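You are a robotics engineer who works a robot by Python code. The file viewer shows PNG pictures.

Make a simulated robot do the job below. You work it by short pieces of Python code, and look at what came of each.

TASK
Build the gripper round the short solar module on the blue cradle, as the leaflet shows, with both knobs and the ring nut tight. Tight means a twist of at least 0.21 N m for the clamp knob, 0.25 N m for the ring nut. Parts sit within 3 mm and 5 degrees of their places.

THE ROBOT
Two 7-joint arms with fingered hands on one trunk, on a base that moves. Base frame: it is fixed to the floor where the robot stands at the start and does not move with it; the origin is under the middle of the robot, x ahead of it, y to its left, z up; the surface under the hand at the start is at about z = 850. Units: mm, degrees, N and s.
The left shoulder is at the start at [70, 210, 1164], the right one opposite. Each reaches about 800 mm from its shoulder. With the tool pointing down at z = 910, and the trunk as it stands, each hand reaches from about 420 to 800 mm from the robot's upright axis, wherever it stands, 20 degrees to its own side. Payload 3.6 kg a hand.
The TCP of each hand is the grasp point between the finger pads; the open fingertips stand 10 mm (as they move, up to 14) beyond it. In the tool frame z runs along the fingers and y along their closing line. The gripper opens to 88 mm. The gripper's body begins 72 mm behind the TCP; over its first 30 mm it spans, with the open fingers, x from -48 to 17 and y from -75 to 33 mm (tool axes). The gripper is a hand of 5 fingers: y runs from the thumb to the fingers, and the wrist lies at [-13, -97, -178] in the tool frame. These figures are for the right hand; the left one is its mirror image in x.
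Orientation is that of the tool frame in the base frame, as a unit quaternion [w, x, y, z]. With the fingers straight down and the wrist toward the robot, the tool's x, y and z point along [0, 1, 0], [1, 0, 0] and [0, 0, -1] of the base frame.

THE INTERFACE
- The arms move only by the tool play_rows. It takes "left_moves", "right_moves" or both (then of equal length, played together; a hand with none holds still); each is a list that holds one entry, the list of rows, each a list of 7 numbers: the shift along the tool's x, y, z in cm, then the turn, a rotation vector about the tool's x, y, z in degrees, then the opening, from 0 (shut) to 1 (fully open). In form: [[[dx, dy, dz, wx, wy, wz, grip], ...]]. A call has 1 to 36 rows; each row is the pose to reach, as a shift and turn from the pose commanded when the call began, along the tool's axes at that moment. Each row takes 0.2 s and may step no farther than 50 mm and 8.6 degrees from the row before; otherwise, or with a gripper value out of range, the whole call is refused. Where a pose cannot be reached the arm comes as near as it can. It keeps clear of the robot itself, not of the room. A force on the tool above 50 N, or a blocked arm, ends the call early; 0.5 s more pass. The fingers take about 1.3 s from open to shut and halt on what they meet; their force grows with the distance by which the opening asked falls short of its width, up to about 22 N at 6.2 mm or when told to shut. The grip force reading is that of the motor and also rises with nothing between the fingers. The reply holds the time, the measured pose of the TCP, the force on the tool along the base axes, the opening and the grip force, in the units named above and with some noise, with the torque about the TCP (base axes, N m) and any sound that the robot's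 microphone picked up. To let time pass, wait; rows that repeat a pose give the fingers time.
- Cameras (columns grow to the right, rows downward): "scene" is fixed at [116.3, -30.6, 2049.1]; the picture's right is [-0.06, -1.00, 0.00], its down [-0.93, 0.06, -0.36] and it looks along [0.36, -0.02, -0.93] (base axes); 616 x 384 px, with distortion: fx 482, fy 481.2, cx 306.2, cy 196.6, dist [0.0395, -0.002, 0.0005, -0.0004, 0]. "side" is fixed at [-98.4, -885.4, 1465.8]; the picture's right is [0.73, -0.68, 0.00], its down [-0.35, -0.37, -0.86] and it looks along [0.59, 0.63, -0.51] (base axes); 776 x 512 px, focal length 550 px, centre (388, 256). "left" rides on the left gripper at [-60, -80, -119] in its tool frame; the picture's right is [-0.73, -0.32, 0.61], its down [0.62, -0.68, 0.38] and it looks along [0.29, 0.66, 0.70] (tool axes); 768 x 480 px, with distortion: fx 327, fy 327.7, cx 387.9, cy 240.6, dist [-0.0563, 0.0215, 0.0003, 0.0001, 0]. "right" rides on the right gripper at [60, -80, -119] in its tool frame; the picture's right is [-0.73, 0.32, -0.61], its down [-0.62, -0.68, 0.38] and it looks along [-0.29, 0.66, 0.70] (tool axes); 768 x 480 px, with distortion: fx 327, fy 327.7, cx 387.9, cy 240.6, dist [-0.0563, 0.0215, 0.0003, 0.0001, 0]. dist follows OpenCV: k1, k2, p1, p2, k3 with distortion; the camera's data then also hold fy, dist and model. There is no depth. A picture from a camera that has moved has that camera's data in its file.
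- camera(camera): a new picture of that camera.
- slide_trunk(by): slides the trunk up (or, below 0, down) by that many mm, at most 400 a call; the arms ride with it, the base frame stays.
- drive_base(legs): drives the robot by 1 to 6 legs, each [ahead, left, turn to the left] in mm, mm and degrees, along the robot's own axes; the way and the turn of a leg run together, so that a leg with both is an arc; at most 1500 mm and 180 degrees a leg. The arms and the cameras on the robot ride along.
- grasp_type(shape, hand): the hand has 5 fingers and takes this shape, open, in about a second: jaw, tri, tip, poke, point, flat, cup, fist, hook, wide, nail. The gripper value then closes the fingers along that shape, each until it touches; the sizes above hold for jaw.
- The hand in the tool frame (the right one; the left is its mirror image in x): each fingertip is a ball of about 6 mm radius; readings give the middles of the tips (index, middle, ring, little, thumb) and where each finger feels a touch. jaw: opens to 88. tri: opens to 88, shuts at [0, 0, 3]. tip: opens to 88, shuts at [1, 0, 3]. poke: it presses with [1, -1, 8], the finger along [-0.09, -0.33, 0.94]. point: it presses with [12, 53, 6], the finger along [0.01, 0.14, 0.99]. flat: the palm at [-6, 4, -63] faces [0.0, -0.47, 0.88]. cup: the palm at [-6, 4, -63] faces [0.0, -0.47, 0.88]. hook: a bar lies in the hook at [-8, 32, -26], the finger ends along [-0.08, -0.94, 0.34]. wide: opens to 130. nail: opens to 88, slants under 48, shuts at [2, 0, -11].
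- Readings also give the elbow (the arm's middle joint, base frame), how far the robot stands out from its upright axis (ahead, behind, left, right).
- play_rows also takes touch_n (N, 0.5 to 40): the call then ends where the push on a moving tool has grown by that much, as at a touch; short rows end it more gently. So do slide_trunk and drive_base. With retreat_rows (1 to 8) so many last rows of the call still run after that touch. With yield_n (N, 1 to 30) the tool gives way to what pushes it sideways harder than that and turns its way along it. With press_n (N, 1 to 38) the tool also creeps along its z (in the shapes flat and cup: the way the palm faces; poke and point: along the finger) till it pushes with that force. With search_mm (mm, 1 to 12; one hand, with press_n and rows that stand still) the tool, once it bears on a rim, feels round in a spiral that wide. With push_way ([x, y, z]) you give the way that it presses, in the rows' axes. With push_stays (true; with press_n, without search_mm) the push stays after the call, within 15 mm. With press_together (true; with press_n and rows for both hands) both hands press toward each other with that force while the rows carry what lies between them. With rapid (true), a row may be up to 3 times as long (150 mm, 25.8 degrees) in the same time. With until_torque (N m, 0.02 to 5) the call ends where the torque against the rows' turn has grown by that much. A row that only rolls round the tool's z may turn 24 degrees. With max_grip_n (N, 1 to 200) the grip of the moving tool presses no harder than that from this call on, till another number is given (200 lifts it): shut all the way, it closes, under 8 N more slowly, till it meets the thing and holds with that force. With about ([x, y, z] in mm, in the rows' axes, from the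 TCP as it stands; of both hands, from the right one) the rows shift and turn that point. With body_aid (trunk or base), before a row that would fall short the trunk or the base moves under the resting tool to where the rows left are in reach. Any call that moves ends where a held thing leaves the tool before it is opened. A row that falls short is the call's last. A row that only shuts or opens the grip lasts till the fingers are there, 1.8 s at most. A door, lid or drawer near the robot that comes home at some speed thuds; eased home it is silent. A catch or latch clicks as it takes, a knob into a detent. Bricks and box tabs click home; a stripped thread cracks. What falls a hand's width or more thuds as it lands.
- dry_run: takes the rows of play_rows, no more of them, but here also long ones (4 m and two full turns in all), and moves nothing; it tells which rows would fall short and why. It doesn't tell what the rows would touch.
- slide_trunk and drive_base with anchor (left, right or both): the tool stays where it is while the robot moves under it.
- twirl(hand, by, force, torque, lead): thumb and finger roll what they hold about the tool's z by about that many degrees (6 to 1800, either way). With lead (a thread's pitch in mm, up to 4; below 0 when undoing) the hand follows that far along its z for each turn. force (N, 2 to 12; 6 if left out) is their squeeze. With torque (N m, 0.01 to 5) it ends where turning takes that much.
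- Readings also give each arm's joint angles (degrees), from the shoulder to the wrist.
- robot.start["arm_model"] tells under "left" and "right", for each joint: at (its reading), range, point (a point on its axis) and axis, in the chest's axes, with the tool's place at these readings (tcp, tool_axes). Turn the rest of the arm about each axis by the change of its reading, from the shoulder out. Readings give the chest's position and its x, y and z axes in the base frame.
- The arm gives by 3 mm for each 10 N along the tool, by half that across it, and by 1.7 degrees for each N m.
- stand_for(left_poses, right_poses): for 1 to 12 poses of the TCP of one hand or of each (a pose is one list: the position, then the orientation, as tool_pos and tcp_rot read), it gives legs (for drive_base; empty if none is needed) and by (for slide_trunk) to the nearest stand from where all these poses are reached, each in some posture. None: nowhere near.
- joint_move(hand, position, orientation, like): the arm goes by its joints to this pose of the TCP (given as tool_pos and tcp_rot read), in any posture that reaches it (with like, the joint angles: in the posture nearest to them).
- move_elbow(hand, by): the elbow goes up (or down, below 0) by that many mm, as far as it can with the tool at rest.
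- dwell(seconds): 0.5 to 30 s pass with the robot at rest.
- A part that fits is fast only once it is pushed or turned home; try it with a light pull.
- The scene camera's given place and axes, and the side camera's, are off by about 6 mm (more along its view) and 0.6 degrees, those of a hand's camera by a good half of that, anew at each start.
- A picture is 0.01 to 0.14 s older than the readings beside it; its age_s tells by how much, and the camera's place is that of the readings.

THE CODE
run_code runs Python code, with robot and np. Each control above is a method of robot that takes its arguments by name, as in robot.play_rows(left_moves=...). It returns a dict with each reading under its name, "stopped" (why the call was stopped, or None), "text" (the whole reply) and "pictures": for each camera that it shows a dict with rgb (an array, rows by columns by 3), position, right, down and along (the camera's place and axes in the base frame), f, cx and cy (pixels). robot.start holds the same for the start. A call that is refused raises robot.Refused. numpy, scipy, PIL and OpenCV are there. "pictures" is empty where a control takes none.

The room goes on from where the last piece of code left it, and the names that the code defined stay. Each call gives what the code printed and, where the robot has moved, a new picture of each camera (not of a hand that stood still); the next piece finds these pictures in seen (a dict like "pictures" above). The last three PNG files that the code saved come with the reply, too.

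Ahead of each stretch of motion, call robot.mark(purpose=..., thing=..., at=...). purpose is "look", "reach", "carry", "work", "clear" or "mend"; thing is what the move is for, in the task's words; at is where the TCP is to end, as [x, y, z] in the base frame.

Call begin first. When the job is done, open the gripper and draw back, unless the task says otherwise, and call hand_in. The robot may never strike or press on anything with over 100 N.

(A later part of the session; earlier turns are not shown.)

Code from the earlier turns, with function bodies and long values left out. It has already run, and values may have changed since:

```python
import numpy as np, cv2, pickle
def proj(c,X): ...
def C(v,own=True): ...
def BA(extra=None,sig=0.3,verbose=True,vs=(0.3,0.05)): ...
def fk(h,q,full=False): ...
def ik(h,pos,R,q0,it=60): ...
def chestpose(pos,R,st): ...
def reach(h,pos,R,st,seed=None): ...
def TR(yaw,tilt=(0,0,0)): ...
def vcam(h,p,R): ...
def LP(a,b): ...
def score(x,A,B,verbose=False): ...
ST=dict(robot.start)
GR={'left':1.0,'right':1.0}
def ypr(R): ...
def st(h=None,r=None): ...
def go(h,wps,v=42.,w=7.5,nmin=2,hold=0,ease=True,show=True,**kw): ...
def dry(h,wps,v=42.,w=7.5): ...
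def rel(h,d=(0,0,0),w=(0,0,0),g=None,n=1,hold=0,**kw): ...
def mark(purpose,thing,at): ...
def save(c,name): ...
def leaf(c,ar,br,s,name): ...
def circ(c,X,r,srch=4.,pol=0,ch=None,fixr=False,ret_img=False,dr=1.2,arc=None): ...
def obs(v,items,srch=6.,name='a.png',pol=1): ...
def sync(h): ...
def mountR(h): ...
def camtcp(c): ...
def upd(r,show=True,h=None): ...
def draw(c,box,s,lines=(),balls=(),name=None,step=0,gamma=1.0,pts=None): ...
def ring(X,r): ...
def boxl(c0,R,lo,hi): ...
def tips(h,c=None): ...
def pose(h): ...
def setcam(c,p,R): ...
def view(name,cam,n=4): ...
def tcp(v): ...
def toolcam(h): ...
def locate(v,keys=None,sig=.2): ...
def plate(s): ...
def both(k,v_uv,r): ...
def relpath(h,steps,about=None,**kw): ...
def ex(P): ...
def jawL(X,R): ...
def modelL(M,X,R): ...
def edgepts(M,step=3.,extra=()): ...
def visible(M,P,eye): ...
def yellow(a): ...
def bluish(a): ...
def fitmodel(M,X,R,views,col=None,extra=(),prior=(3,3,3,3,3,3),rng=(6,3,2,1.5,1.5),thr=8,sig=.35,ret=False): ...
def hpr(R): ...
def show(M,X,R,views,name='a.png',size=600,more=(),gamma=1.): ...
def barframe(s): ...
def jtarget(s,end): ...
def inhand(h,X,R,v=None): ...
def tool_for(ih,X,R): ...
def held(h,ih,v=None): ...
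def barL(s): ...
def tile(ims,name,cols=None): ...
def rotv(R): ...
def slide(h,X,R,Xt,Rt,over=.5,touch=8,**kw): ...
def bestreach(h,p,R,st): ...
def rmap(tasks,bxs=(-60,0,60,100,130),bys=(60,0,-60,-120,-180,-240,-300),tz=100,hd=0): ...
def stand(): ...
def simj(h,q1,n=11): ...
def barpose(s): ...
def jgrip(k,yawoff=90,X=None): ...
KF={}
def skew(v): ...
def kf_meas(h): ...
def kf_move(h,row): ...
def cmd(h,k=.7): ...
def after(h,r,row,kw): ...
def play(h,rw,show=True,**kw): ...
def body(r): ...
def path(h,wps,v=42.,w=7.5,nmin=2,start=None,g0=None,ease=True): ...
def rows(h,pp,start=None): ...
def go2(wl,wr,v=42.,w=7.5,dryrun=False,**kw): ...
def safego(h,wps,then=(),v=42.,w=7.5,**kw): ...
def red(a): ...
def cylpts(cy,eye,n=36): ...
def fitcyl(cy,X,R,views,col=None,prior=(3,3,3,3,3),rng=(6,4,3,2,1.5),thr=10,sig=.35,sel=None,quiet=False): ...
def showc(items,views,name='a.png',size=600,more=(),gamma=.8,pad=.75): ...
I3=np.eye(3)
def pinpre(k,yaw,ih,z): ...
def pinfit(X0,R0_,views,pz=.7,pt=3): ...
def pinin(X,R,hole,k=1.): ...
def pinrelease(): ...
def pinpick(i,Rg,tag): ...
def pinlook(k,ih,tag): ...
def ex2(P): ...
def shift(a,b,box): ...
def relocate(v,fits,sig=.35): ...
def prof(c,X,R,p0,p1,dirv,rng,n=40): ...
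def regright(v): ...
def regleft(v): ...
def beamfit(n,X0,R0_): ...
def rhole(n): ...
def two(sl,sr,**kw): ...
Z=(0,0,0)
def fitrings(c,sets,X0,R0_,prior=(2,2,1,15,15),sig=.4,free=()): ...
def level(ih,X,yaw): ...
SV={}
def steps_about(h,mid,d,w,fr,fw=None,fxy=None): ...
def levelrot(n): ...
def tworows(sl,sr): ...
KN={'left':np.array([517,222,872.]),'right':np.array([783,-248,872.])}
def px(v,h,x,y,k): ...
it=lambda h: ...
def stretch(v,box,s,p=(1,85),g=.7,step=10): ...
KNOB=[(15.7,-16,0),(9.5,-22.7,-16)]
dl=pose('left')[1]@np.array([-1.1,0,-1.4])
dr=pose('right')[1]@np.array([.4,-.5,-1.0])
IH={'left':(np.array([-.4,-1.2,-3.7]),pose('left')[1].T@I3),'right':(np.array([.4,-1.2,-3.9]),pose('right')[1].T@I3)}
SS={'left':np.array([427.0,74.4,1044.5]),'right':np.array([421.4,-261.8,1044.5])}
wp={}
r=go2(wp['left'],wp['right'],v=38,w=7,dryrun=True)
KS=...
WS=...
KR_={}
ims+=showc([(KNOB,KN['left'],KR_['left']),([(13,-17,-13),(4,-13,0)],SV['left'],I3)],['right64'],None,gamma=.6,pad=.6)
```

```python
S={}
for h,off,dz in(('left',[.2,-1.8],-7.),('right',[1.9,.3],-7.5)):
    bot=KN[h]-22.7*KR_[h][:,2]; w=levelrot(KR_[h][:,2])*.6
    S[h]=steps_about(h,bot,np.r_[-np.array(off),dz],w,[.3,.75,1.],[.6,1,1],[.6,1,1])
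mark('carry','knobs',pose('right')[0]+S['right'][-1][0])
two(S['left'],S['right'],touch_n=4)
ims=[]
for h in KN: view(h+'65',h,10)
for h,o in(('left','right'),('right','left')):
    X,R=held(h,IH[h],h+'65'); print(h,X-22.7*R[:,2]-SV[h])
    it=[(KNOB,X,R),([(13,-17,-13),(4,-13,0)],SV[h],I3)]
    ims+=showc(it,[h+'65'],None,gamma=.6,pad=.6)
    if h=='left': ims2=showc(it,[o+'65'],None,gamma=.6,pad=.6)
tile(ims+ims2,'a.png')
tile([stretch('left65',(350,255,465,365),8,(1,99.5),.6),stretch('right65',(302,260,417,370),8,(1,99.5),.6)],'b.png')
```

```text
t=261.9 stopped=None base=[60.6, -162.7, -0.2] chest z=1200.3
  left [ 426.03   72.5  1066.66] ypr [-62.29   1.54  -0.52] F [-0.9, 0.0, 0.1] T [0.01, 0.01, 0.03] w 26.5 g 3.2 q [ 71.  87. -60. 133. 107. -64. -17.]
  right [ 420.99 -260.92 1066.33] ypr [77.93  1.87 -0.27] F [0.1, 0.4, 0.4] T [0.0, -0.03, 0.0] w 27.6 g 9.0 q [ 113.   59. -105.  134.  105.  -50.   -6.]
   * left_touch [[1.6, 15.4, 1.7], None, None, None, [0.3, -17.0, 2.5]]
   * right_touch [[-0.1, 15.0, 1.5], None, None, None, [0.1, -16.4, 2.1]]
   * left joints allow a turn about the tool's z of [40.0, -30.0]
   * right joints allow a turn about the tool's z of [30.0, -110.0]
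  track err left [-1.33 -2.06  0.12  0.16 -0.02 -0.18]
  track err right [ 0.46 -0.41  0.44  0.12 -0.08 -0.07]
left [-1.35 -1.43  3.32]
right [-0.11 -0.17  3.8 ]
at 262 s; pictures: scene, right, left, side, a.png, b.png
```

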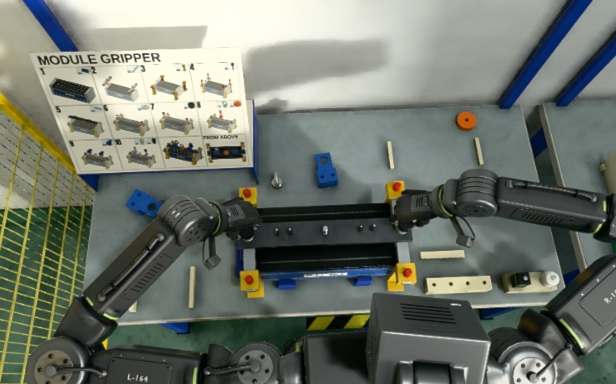

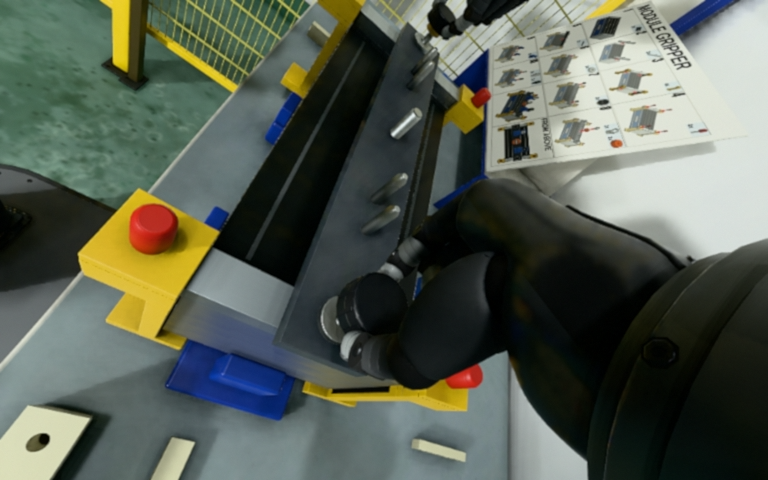

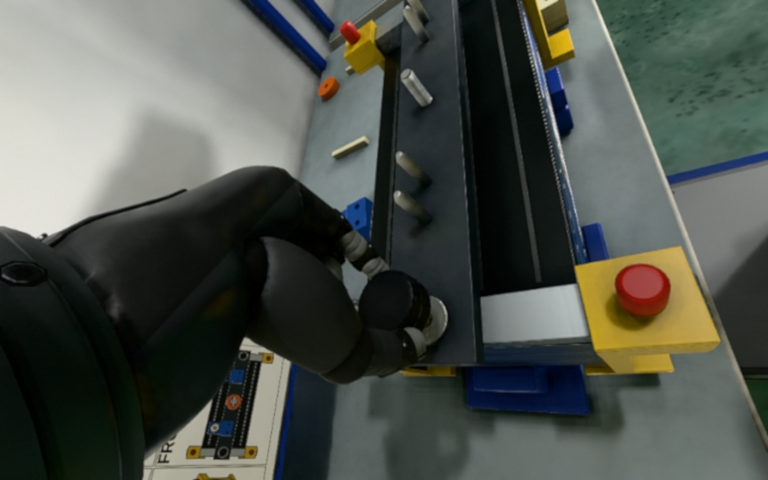

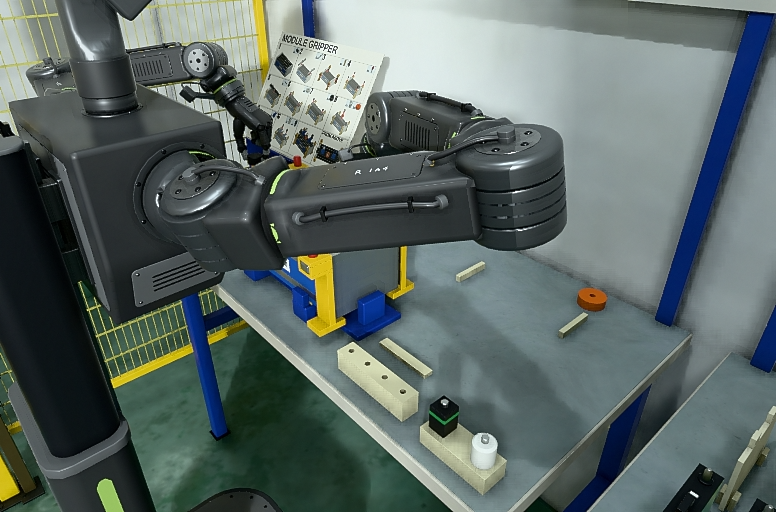

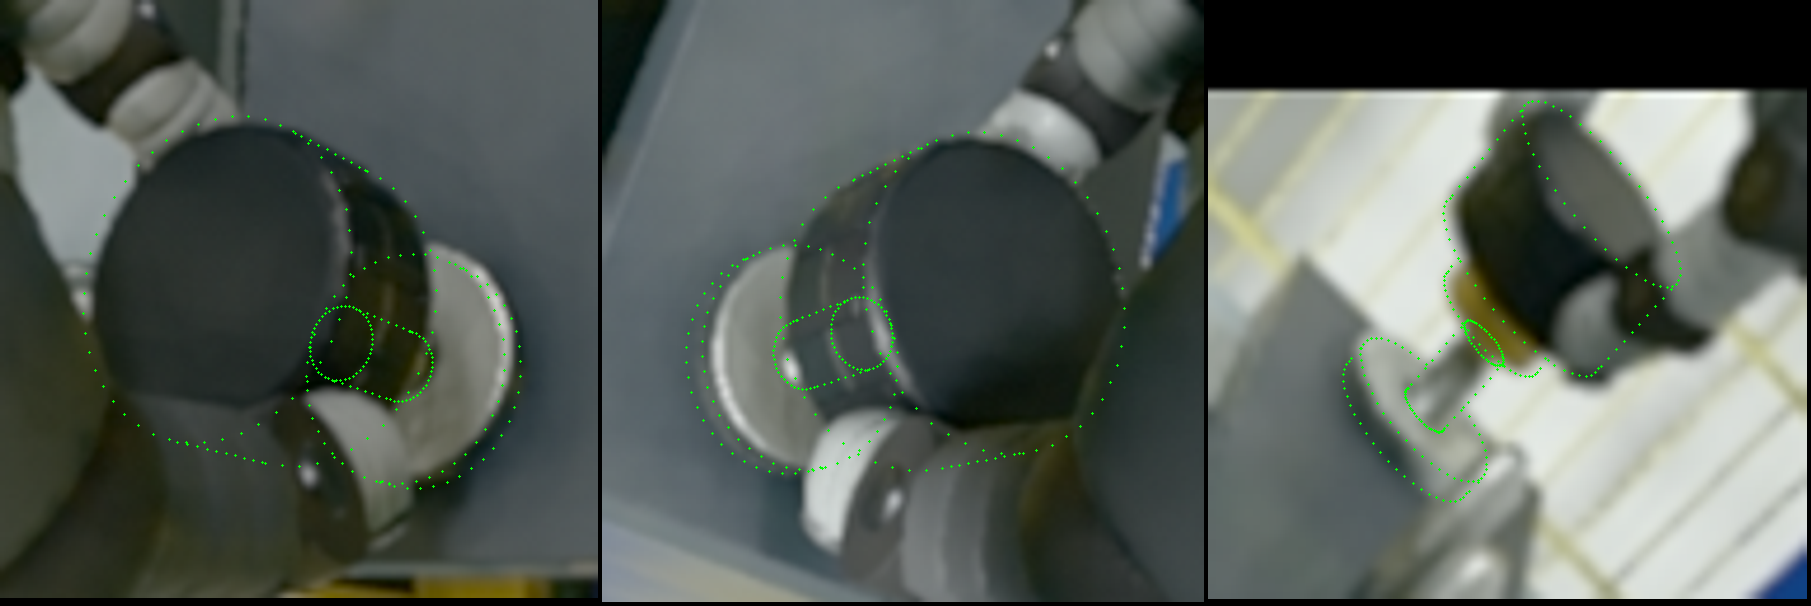

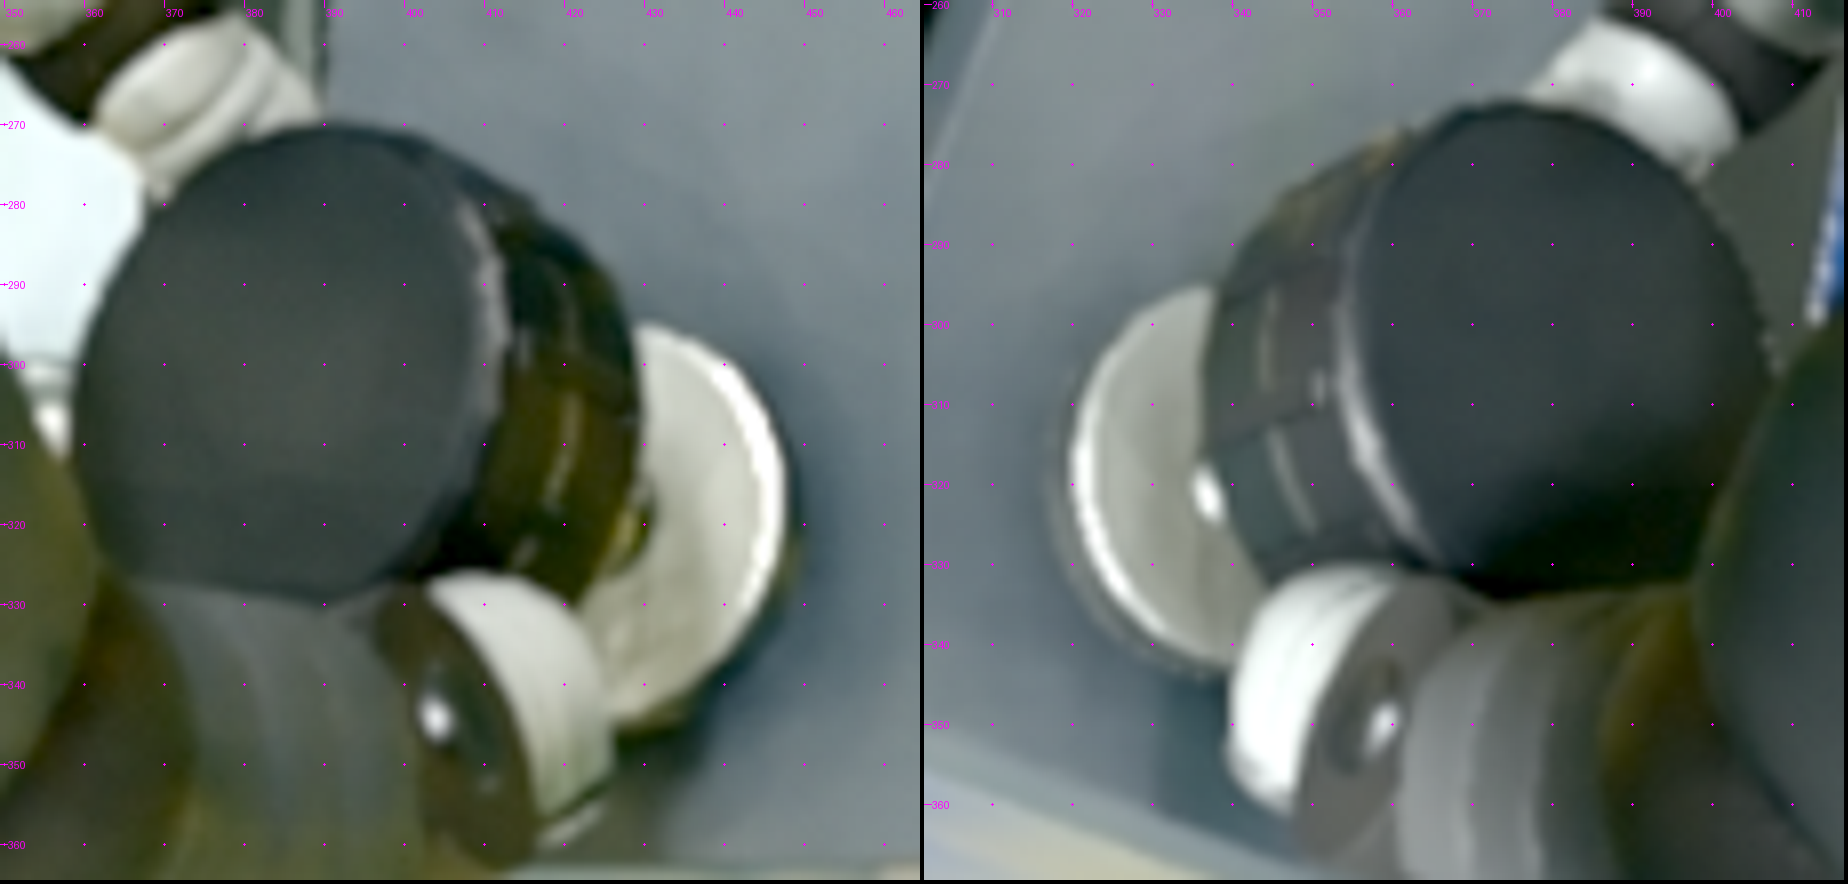

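```python
WS={'left':[(431,295),(438,298.3),(444,305),(447.7,316),(446,328),(441,337),(433,343.5),(427,345.3)],'right':[(336,295.3),(329,298.3),(323,305),(319.8,316),(321,328),(326,336.5),(333,341.5),(338,342.5)]}
for h in KN:
    X,R=held(h,IH[h],h+'65')
    Wc,_=fitrings(C(h+'65'),[(13.4,0,WS[h])],np.r_[SS[h][:2],1031.6],I3,prior=(3,3,.02,.02,.02)); SV[h]=np.r_[Wc[:2],1044.5]
    print(h,'knob bottom - stud top',X-22.7*R[:,2]-SV[h],'top',X-SV[h]); KN[h]=X;KR_[h]=R
```

```text
rings [ 426.44   74.45 1031.6 ] normal [0. 0. 1.] dr 0.0 sd [0.12 0.11 0.02 0.02 0.02 0.5 ] rms px 0.1472565003700272
left knob bottom - stud top [-0.45 -0.74  3.32] top [-0.7  -0.49 26.02]
rings [ 422.37 -260.67 1031.6 ] normal [-0. -0.  1.] dr 0.0 sd [0.14 0.15 0.02 0.02 0.02 0.5 ] rms px 0.36314689908937003
right knob bottom - stud top [-1.42 -0.36  3.8 ] top [-1.49 -0.91 26.49]
at 262 s; pictures: none, as the robot has not moved
```

```python
sl=[((.2,.8,-1.5),Z)]*9; sr=[((1.1,.1,-1.5),Z)]*9
mark('carry','knobs',pose('right')[0]+[1.1,.1,-6])
r=two(sl,sr,press_n=3)
ims=[]
for h in KN: view(h+'66',h,10)
for h,o in(('left','right'),('right','left')):
    X,R=held(h,IH[h],h+'66'); print(h,X-22.7*R[:,2]-SV[h])
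    it=[(KNOB,X,R),([(13,-17,-13),(4,-13,0)],SV[h],I3)]
    if h=='left': ims2=showc(it,[o+'66'],None,gamma=.6,pad=.6)
tile([stretch('left66',(350,255,465,365),5.4,(1,99.5),.6),stretch('right66',(302,260,417,370),5.4,(1,99.5),.6)]+ims2,'b.png')
```

```text
t=264.0 stopped=None base=[60.6, -162.7, -0.2] chest z=1200.2
  left [ 427.65   74.06 1062.6 ] ypr [-62.3    1.5   -0.53] F [0.7, -0.4, 0.2] T [-0.01, 0.0, 0.03] w 27.6 g 3.6 q [ 71.  87. -61. 133. 107. -64. -17.]
  right [ 422.03 -261.72 1056.68] ypr [77.94  1.81 -0.24] F [0.0, 0.5, -0.2] T [0.02, 0.0, 0.0] w 27.2 g 9.4 q [ 112.   59. -106.  134.  103.  -49.   -6.]
   * left_mean force [0.17, -0.24, 1.19]
   * left_touch [[1.4, 15.4, 3.6], None, None, None, [0.2, -17.2, 1.7]]
   * right_mean force [0.03, 0.12, -0.48]
   * right_touch [[0.7, 16.4, 1.6], None, None, None, [-0.8, -16.3, 1.4]]
   * left joints allow a turn about the tool's z of [40.0, -30.0]
   * right joints allow a turn about the tool's z of [30.0, -140.0]
left [ 1.17  0.81 -0.73]
right [-0.38 -1.14 -5.86]
at 264 s; pictures: scene, right, left, side, b.png
```

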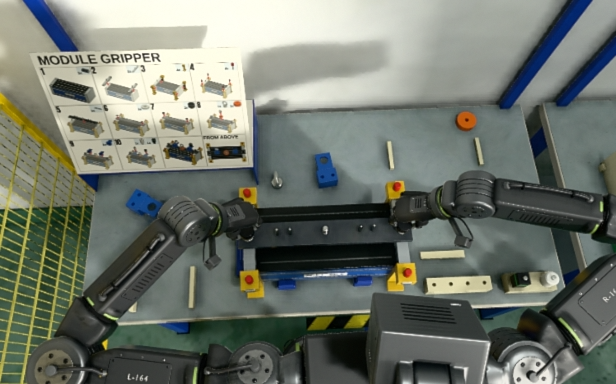

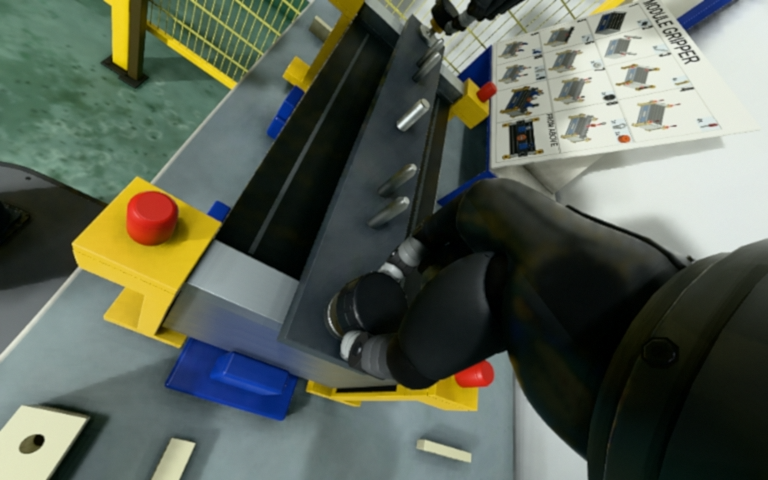

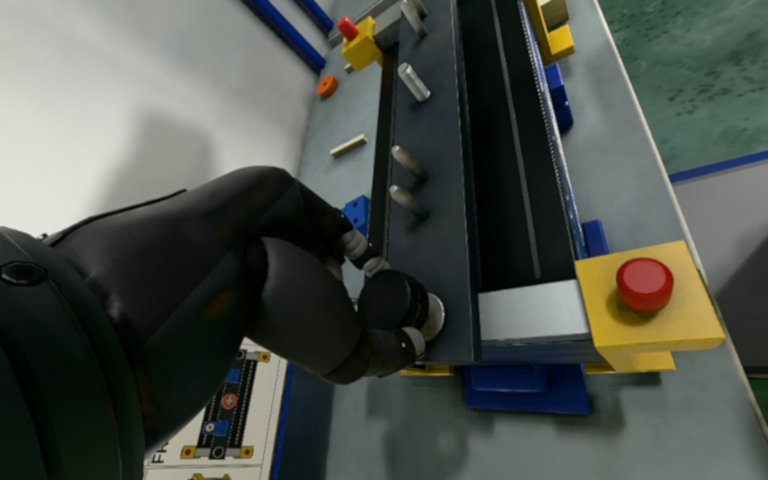

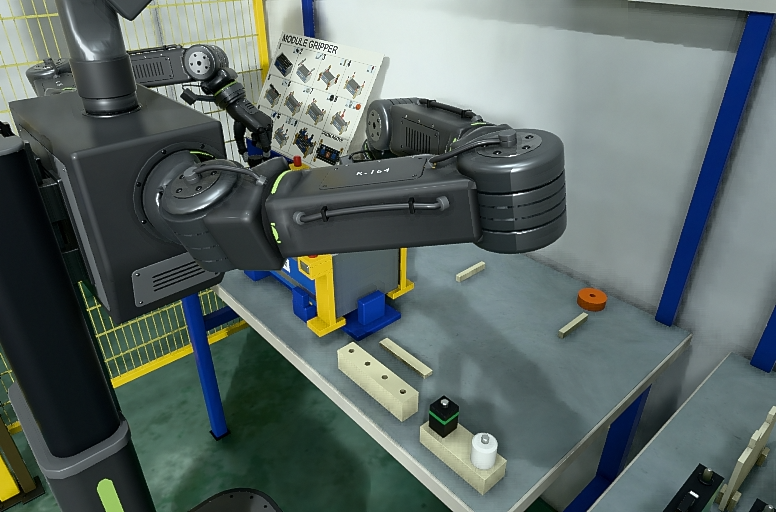

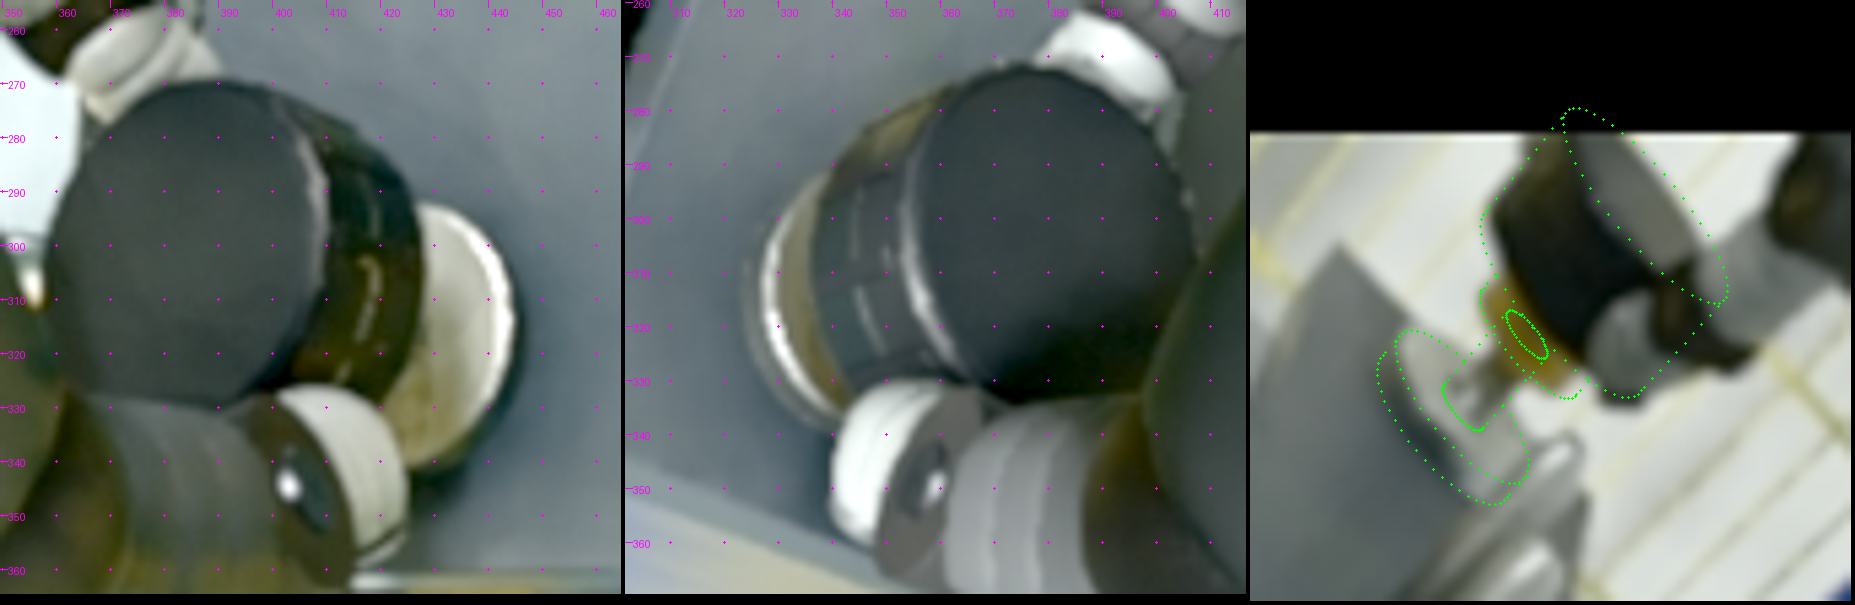

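```python
c=C('right66'); u=proj(c,SV['left']+[0,0,3])[0]
tile([stretch('left66',(350,260,455,355),9,(1,99.5),.6),stretch('right66',(u[0]-22,0,u[0]+26,48),18,(1,99),.6,step=5)],'a.png')
```

```text
at 264 s; pictures: a.png
```

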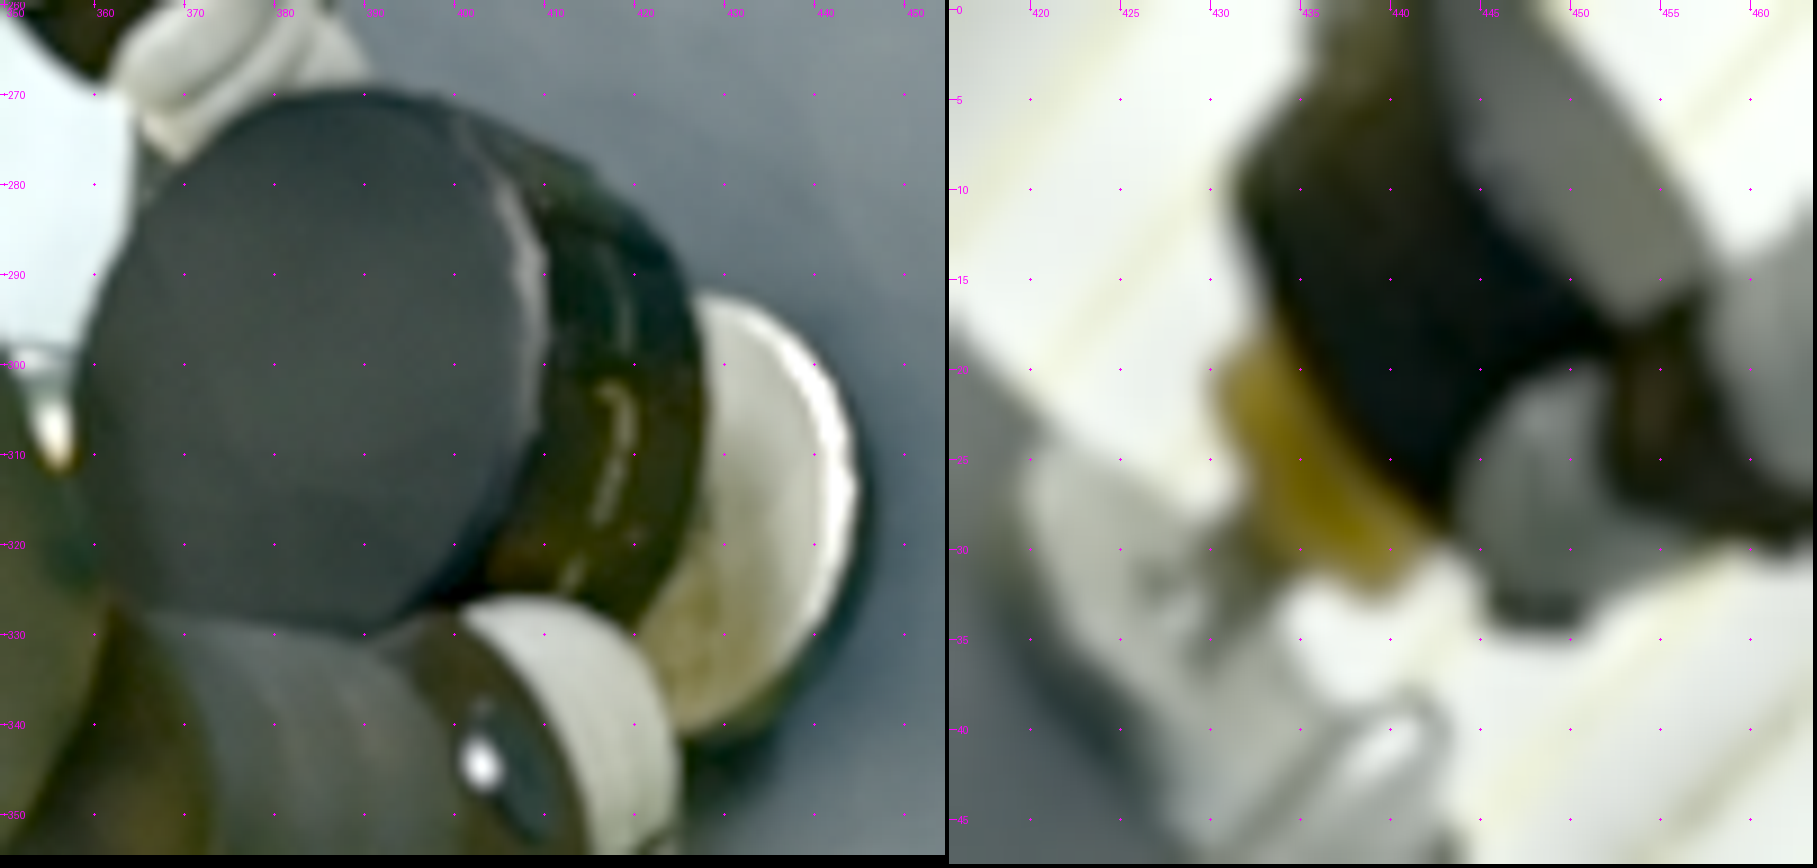

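```python
h='left'
KS=[(15.2,-.6,[(389,269.3),(378,271.8),(370,277.5),(361.5,289),(357.7,301),(410.5,296),(409,308),(404,319),(408,283),(401,272.5)]),
(15.4,-8,[(417,287),(419,296),(419,305),(416.5,317),(412.5,324)]),(15.4,-15.5,[(422,285),(426.5,293),(428.3,305),(426.5,318),(421,329)])]
X,R=held(h,IH[h],h+'66'); X,R=fitrings(C(h+'66'),KS,X,I3,prior=(.6,.6,1,4,4)); p,Rt=tcp(h+'66'); print(h,'in tool',Rt.T@(X-p),Rt.T@R[:,2])
Wc,_=fitrings(C(h+'66'),[(13.4,0,[(429,292),(436,295),(442,303),(444.8,314),(443,326),(438,335),(430,341)])],np.r_[SS[h][:2],1031.6],I3,prior=(3,3,.02,.02,.02))
print('bottom - stud top',X-22.7*R[:,2]-np.r_[Wc[:2],1044.5])
```

```text
rings [ 427.97   75.21 1066.97] normal [ 0.02 -0.01  1.  ] dr 0.0 sd [0.35 0.24 0.56 0.9  0.5  0.5 ] rms px 0.3021693010658112
left in tool [ 0.78 -0.98 -4.35] [ 0.   -0.01 -1.  ]
rings [ 427.48   75.28 1031.6 ] normal [0. 0. 1.] dr 0.0 sd [0.15 0.16 0.02 0.02 0.02 0.5 ] rms px 0.21359701164955577
bottom - stud top [ 0.1   0.12 -0.23]
at 264 s; pictures: none, as the robot has not moved
```

```python
IH['left']=inhand('left',X,R,'left66')
mark('carry','knobs',pose('right')[0]-[0,0,2])
r=two([(Z,Z)]*9,[(Z,Z)]*9,press_n=3)
for h in KN: view(h+'67',h,8)
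for h in KN:
    X,R=held(h,IH[h],h+'67'); print(h,X-22.7*R[:,2]-SV[h])
c=C('right67'); u=proj(c,SV['left']+[0,0,3])[0]
tile([stretch('left67',(350,255,465,365),5.4,(1,99.5),.6),stretch('right67',(302,260,417,370),5.4,(1,99.5),.6),stretch('right67',(u[0]-22,0,u[0]+26,48),12,(1,99),.6,step=5)],'b.png')
```

```text
t=266.5 stopped=None base=[60.6, -162.7, -0.2] chest z=1198.7
  left [ 426.74   73.62 1055.99] ypr [-62.32   1.48  -0.51] F [-0.1, -2.7, 2.3] T [0.0, 0.03, 0.0] w 27.1 g 8.8 q [ 70.  87. -61. 134. 106. -63. -18.]
  right [ 420.42 -260.89 1055.16] ypr [77.94  1.57 -0.17] F [-1.3, 1.0, 2.0] T [0.04, 0.0, -0.03] w 27.0 g 9.7 q [ 111.   59. -106.  134.  103.  -49.   -6.]
   * left_mean force [0.52, -1.69, 0.64]
   * left_touch [[0.4, 16.2, 2.9], None, None, None, [1.0, -16.2, 2.3]]
   * right_mean force [-0.28, 1.17, 2.23]
   * right_touch [[-0.1, 15.9, 2.6], None, None, None, [-1.6, -14.6, 0.8]]
   * left joints allow a turn about the tool's z of [40.0, -30.0]
   * right joints allow a turn about the tool's z of [30.0, -140.0]
left [ 0.24  0.5  -6.84]
right [-2.   -0.23 -7.37]
at 267 s; pictures: scene, left, side, b.png
```

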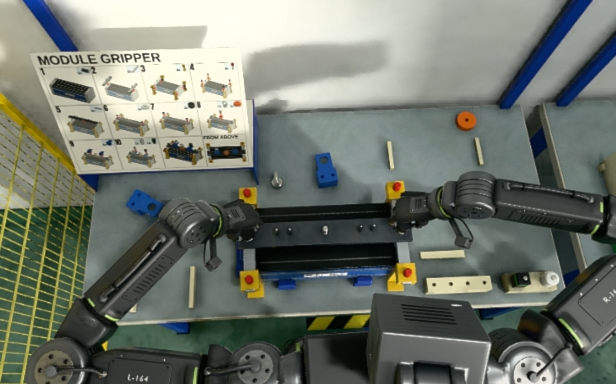

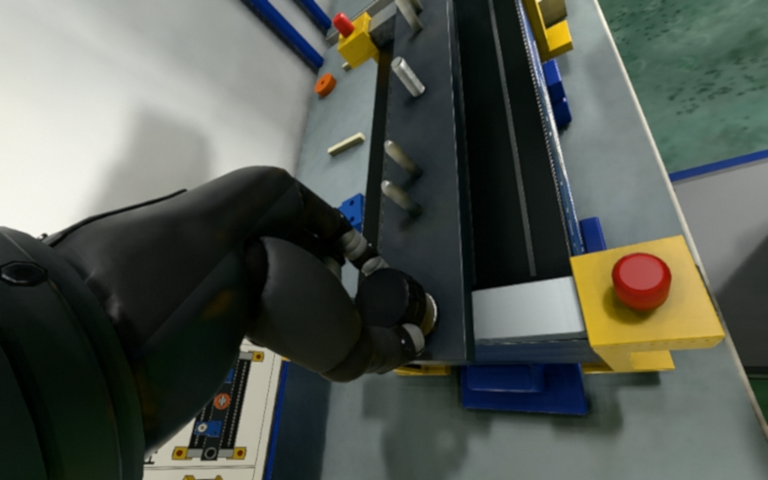

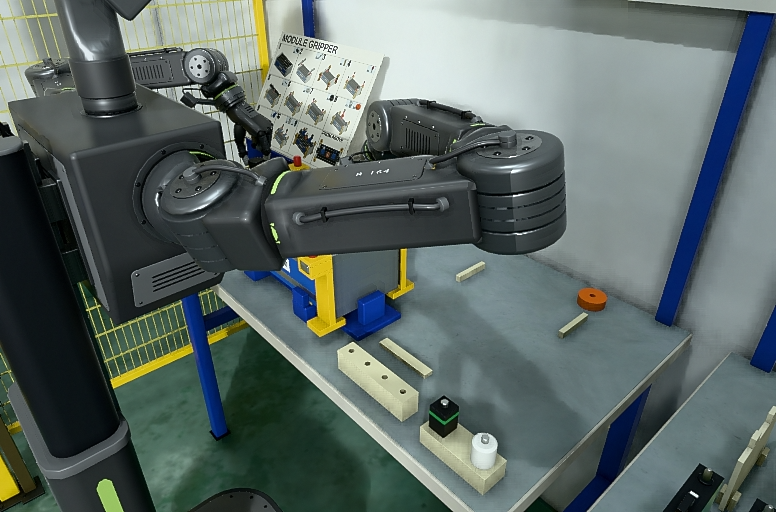

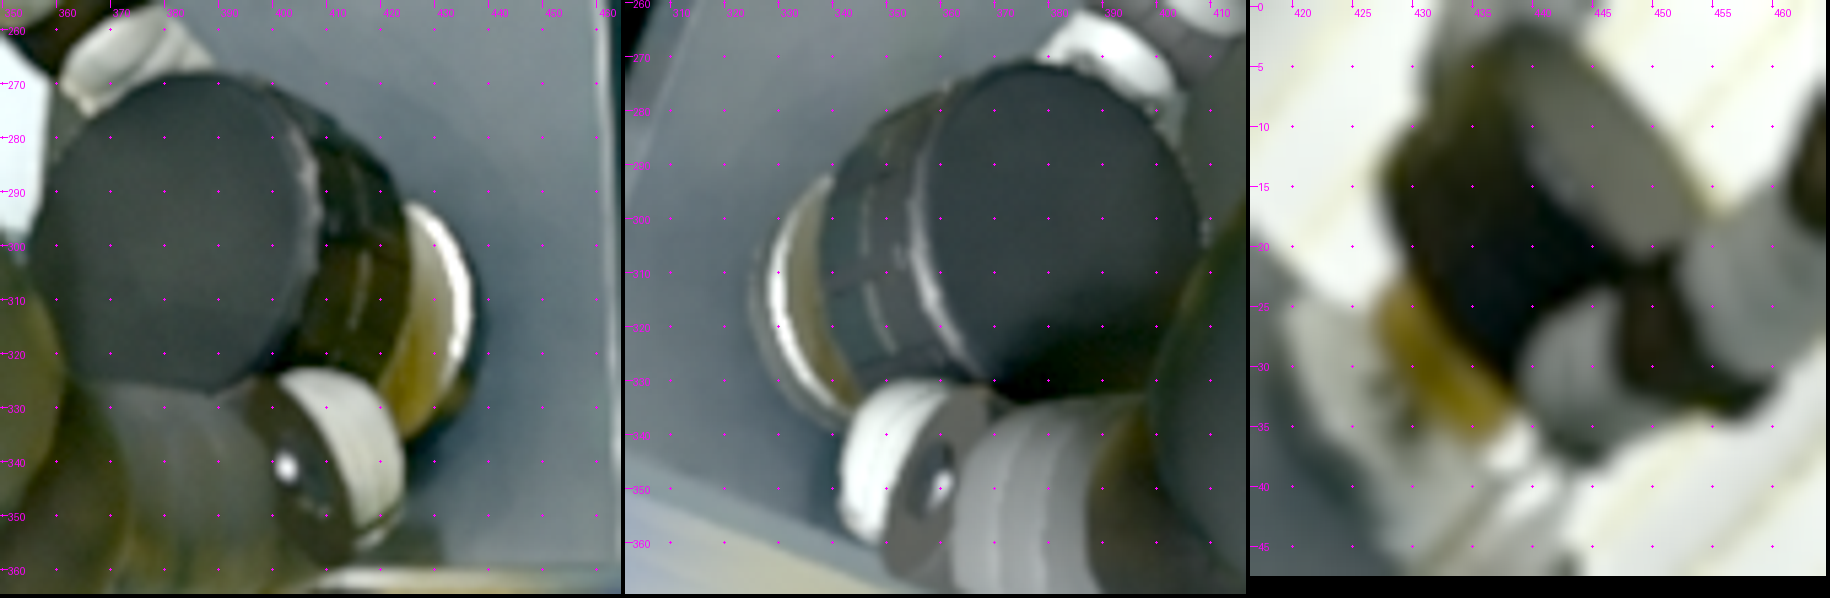

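```python
mark('work','left clamp knob',pose('left')[0]-[0,0,3])
r=robot.twirl(hand='left',by=720,force=6,torque=0.26,lead=1.5); upd(r,h='left'); KF.pop('left',None); print(r['text'][:700])
view('left68','left',8); view('right68','right',8)
c=C('right68'); u=proj(c,SV['left']+[0,0,3])[0]
tile([stretch('left68',(345,250,465,365),7,(1,99.5),.6),stretch('right68',(u[0]-22,0,u[0]+26,48),16,(1,99),.6,step=5)],'b.png')
```

```text
t=310.3 stopped=None base=[60.6, -162.7, -0.2] chest z=1200.2
  left [ 426.95   74.17 1052.53] ypr [-62.32   1.53  -0.51] F [0.1, 0.0, 0.2] T [-0.02, 0.0, 0.04] w 34.5 g 0.1 q [ 70.  88. -62. 134. 106. -62. -18.]
   * fingers rolled 718.0
   * strokes 22
clock: 310.3
left_tool_pos: [426.5, 73.8, 1052.2]
left_tcp_rot: [-0.012, 0.971, 0.239, -0.008]
left_ft_force: [0.1, 0.0, 0.2]
left_wrist_torque: [-0.02, 0.0, 0.04]
left_width: 34.5
left_grasp_force: 0.1
left_shape: tip
left_fingertips: [[0.7, 23.4, 2.9], [7.0, -2.7, -43.3], [21.3, -4.7, -50.7], [30.2, -6.1, -54.1], [0.3, -24.9, 2.9]]
left_joint angles: [69.5, 87.6, -61.7, 133.8, 105.5, -62.2, -17.9]
left_elbow: [174.2, 351.6, 1196.9]
right_tool_pos: [421.7, -261.6, 1054.1]
right_tcp_rot: [0.0, 0.105, 0.994, -0.014]
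right_ft_force: [1.8, -0.1, 1.9]
right_wrist_torque: [0.08, -0.01, -0.01]
right_width: 25.7
right_grasp_force: 9.2
right_shape: tip
right_fingertips: [[-0.3, 17.9, 3.1], [-7.6, -1
at 310 s; pictures: scene, left, side, b.png
```

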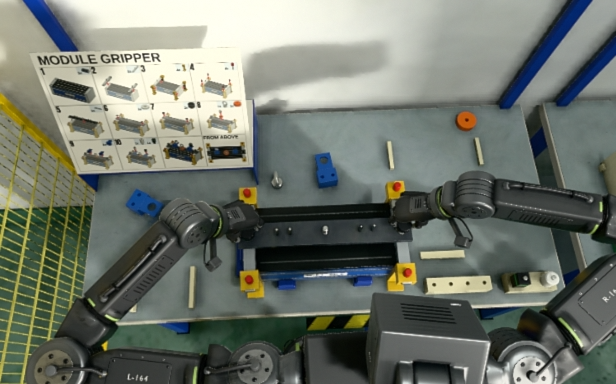

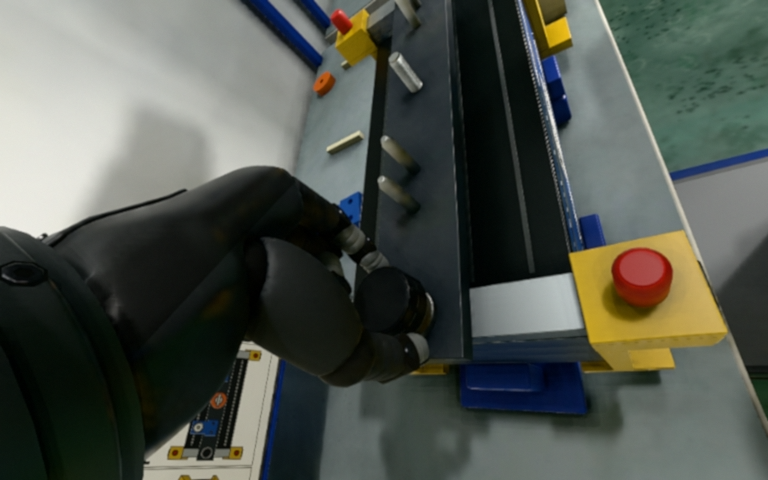

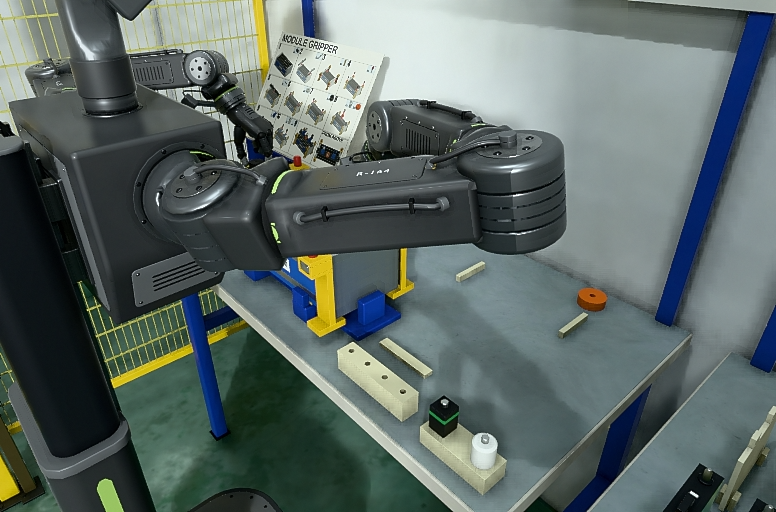

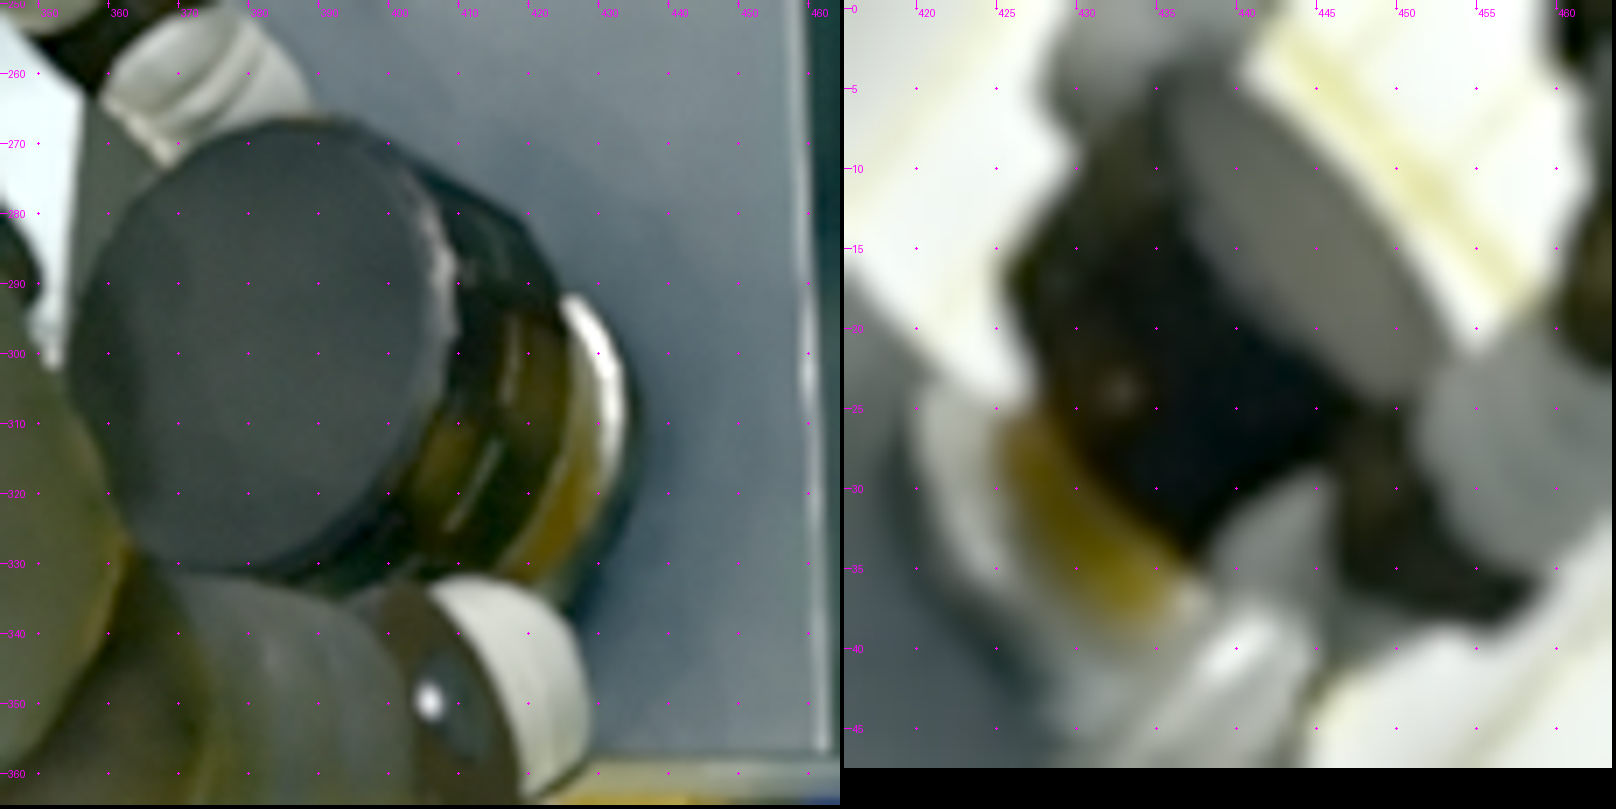

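```python
GR['left']=34.5/88
mark('work','left clamp knob',pose('left')[0]-[0,0,3])
r=robot.twirl(hand='left',by=960,force=6,torque=0.30,lead=1.5); upd(r,h='left'); KF.pop('left',None); print([l for l in r['text'].split('\n') if not l.startswith(('left_','right_'))])
view('left69','left',8); view('right69','right',8)
c=C('right69'); u=proj(c,SV['left']+[0,0,3])[0]
tile([stretch('left69',(345,250,465,365),7,(1,99.5),.6),stretch('right69',(u[0]-22,0,u[0]+26,48),16,(1,99),.6,step=5)],'b.png')
```

```text
t=372.5 stopped=None base=[60.6, -162.7, -0.2] chest z=1200.2
  left [ 425.89   72.07 1049.48] ypr [-81.83   1.15  -1.03] F [-0.8, 0.4, 1.1] T [0.04, -0.02, 0.0] w 35.9 g 0.0 q [ 63.  82. -55. 127. 115. -71. -39.]
   * left_mean force [-0.85, 0.16, 0.05]
   * fingers rolled 514.0
   * strokes 16
['clock: 372.5', 'trunk travel left (down, up): [-736.0, 204.0]', 'robot x, y, heading: [60.6, -162.7, -0.2]', 'stands out: [422.0, 267.0, 580.0, 525.0]', 'chest position: [61.7, -163.1, 1200.2]', 'chest axes: [[1.0, -0.0033, -0.002], [0.0033, 1.0, -0.0005], [0.002, 0.0005, 1.0]]', 'fingers rolled: 514.0', 'strokes: 16']
at 373 s; pictures: scene, left, side, b.png
```

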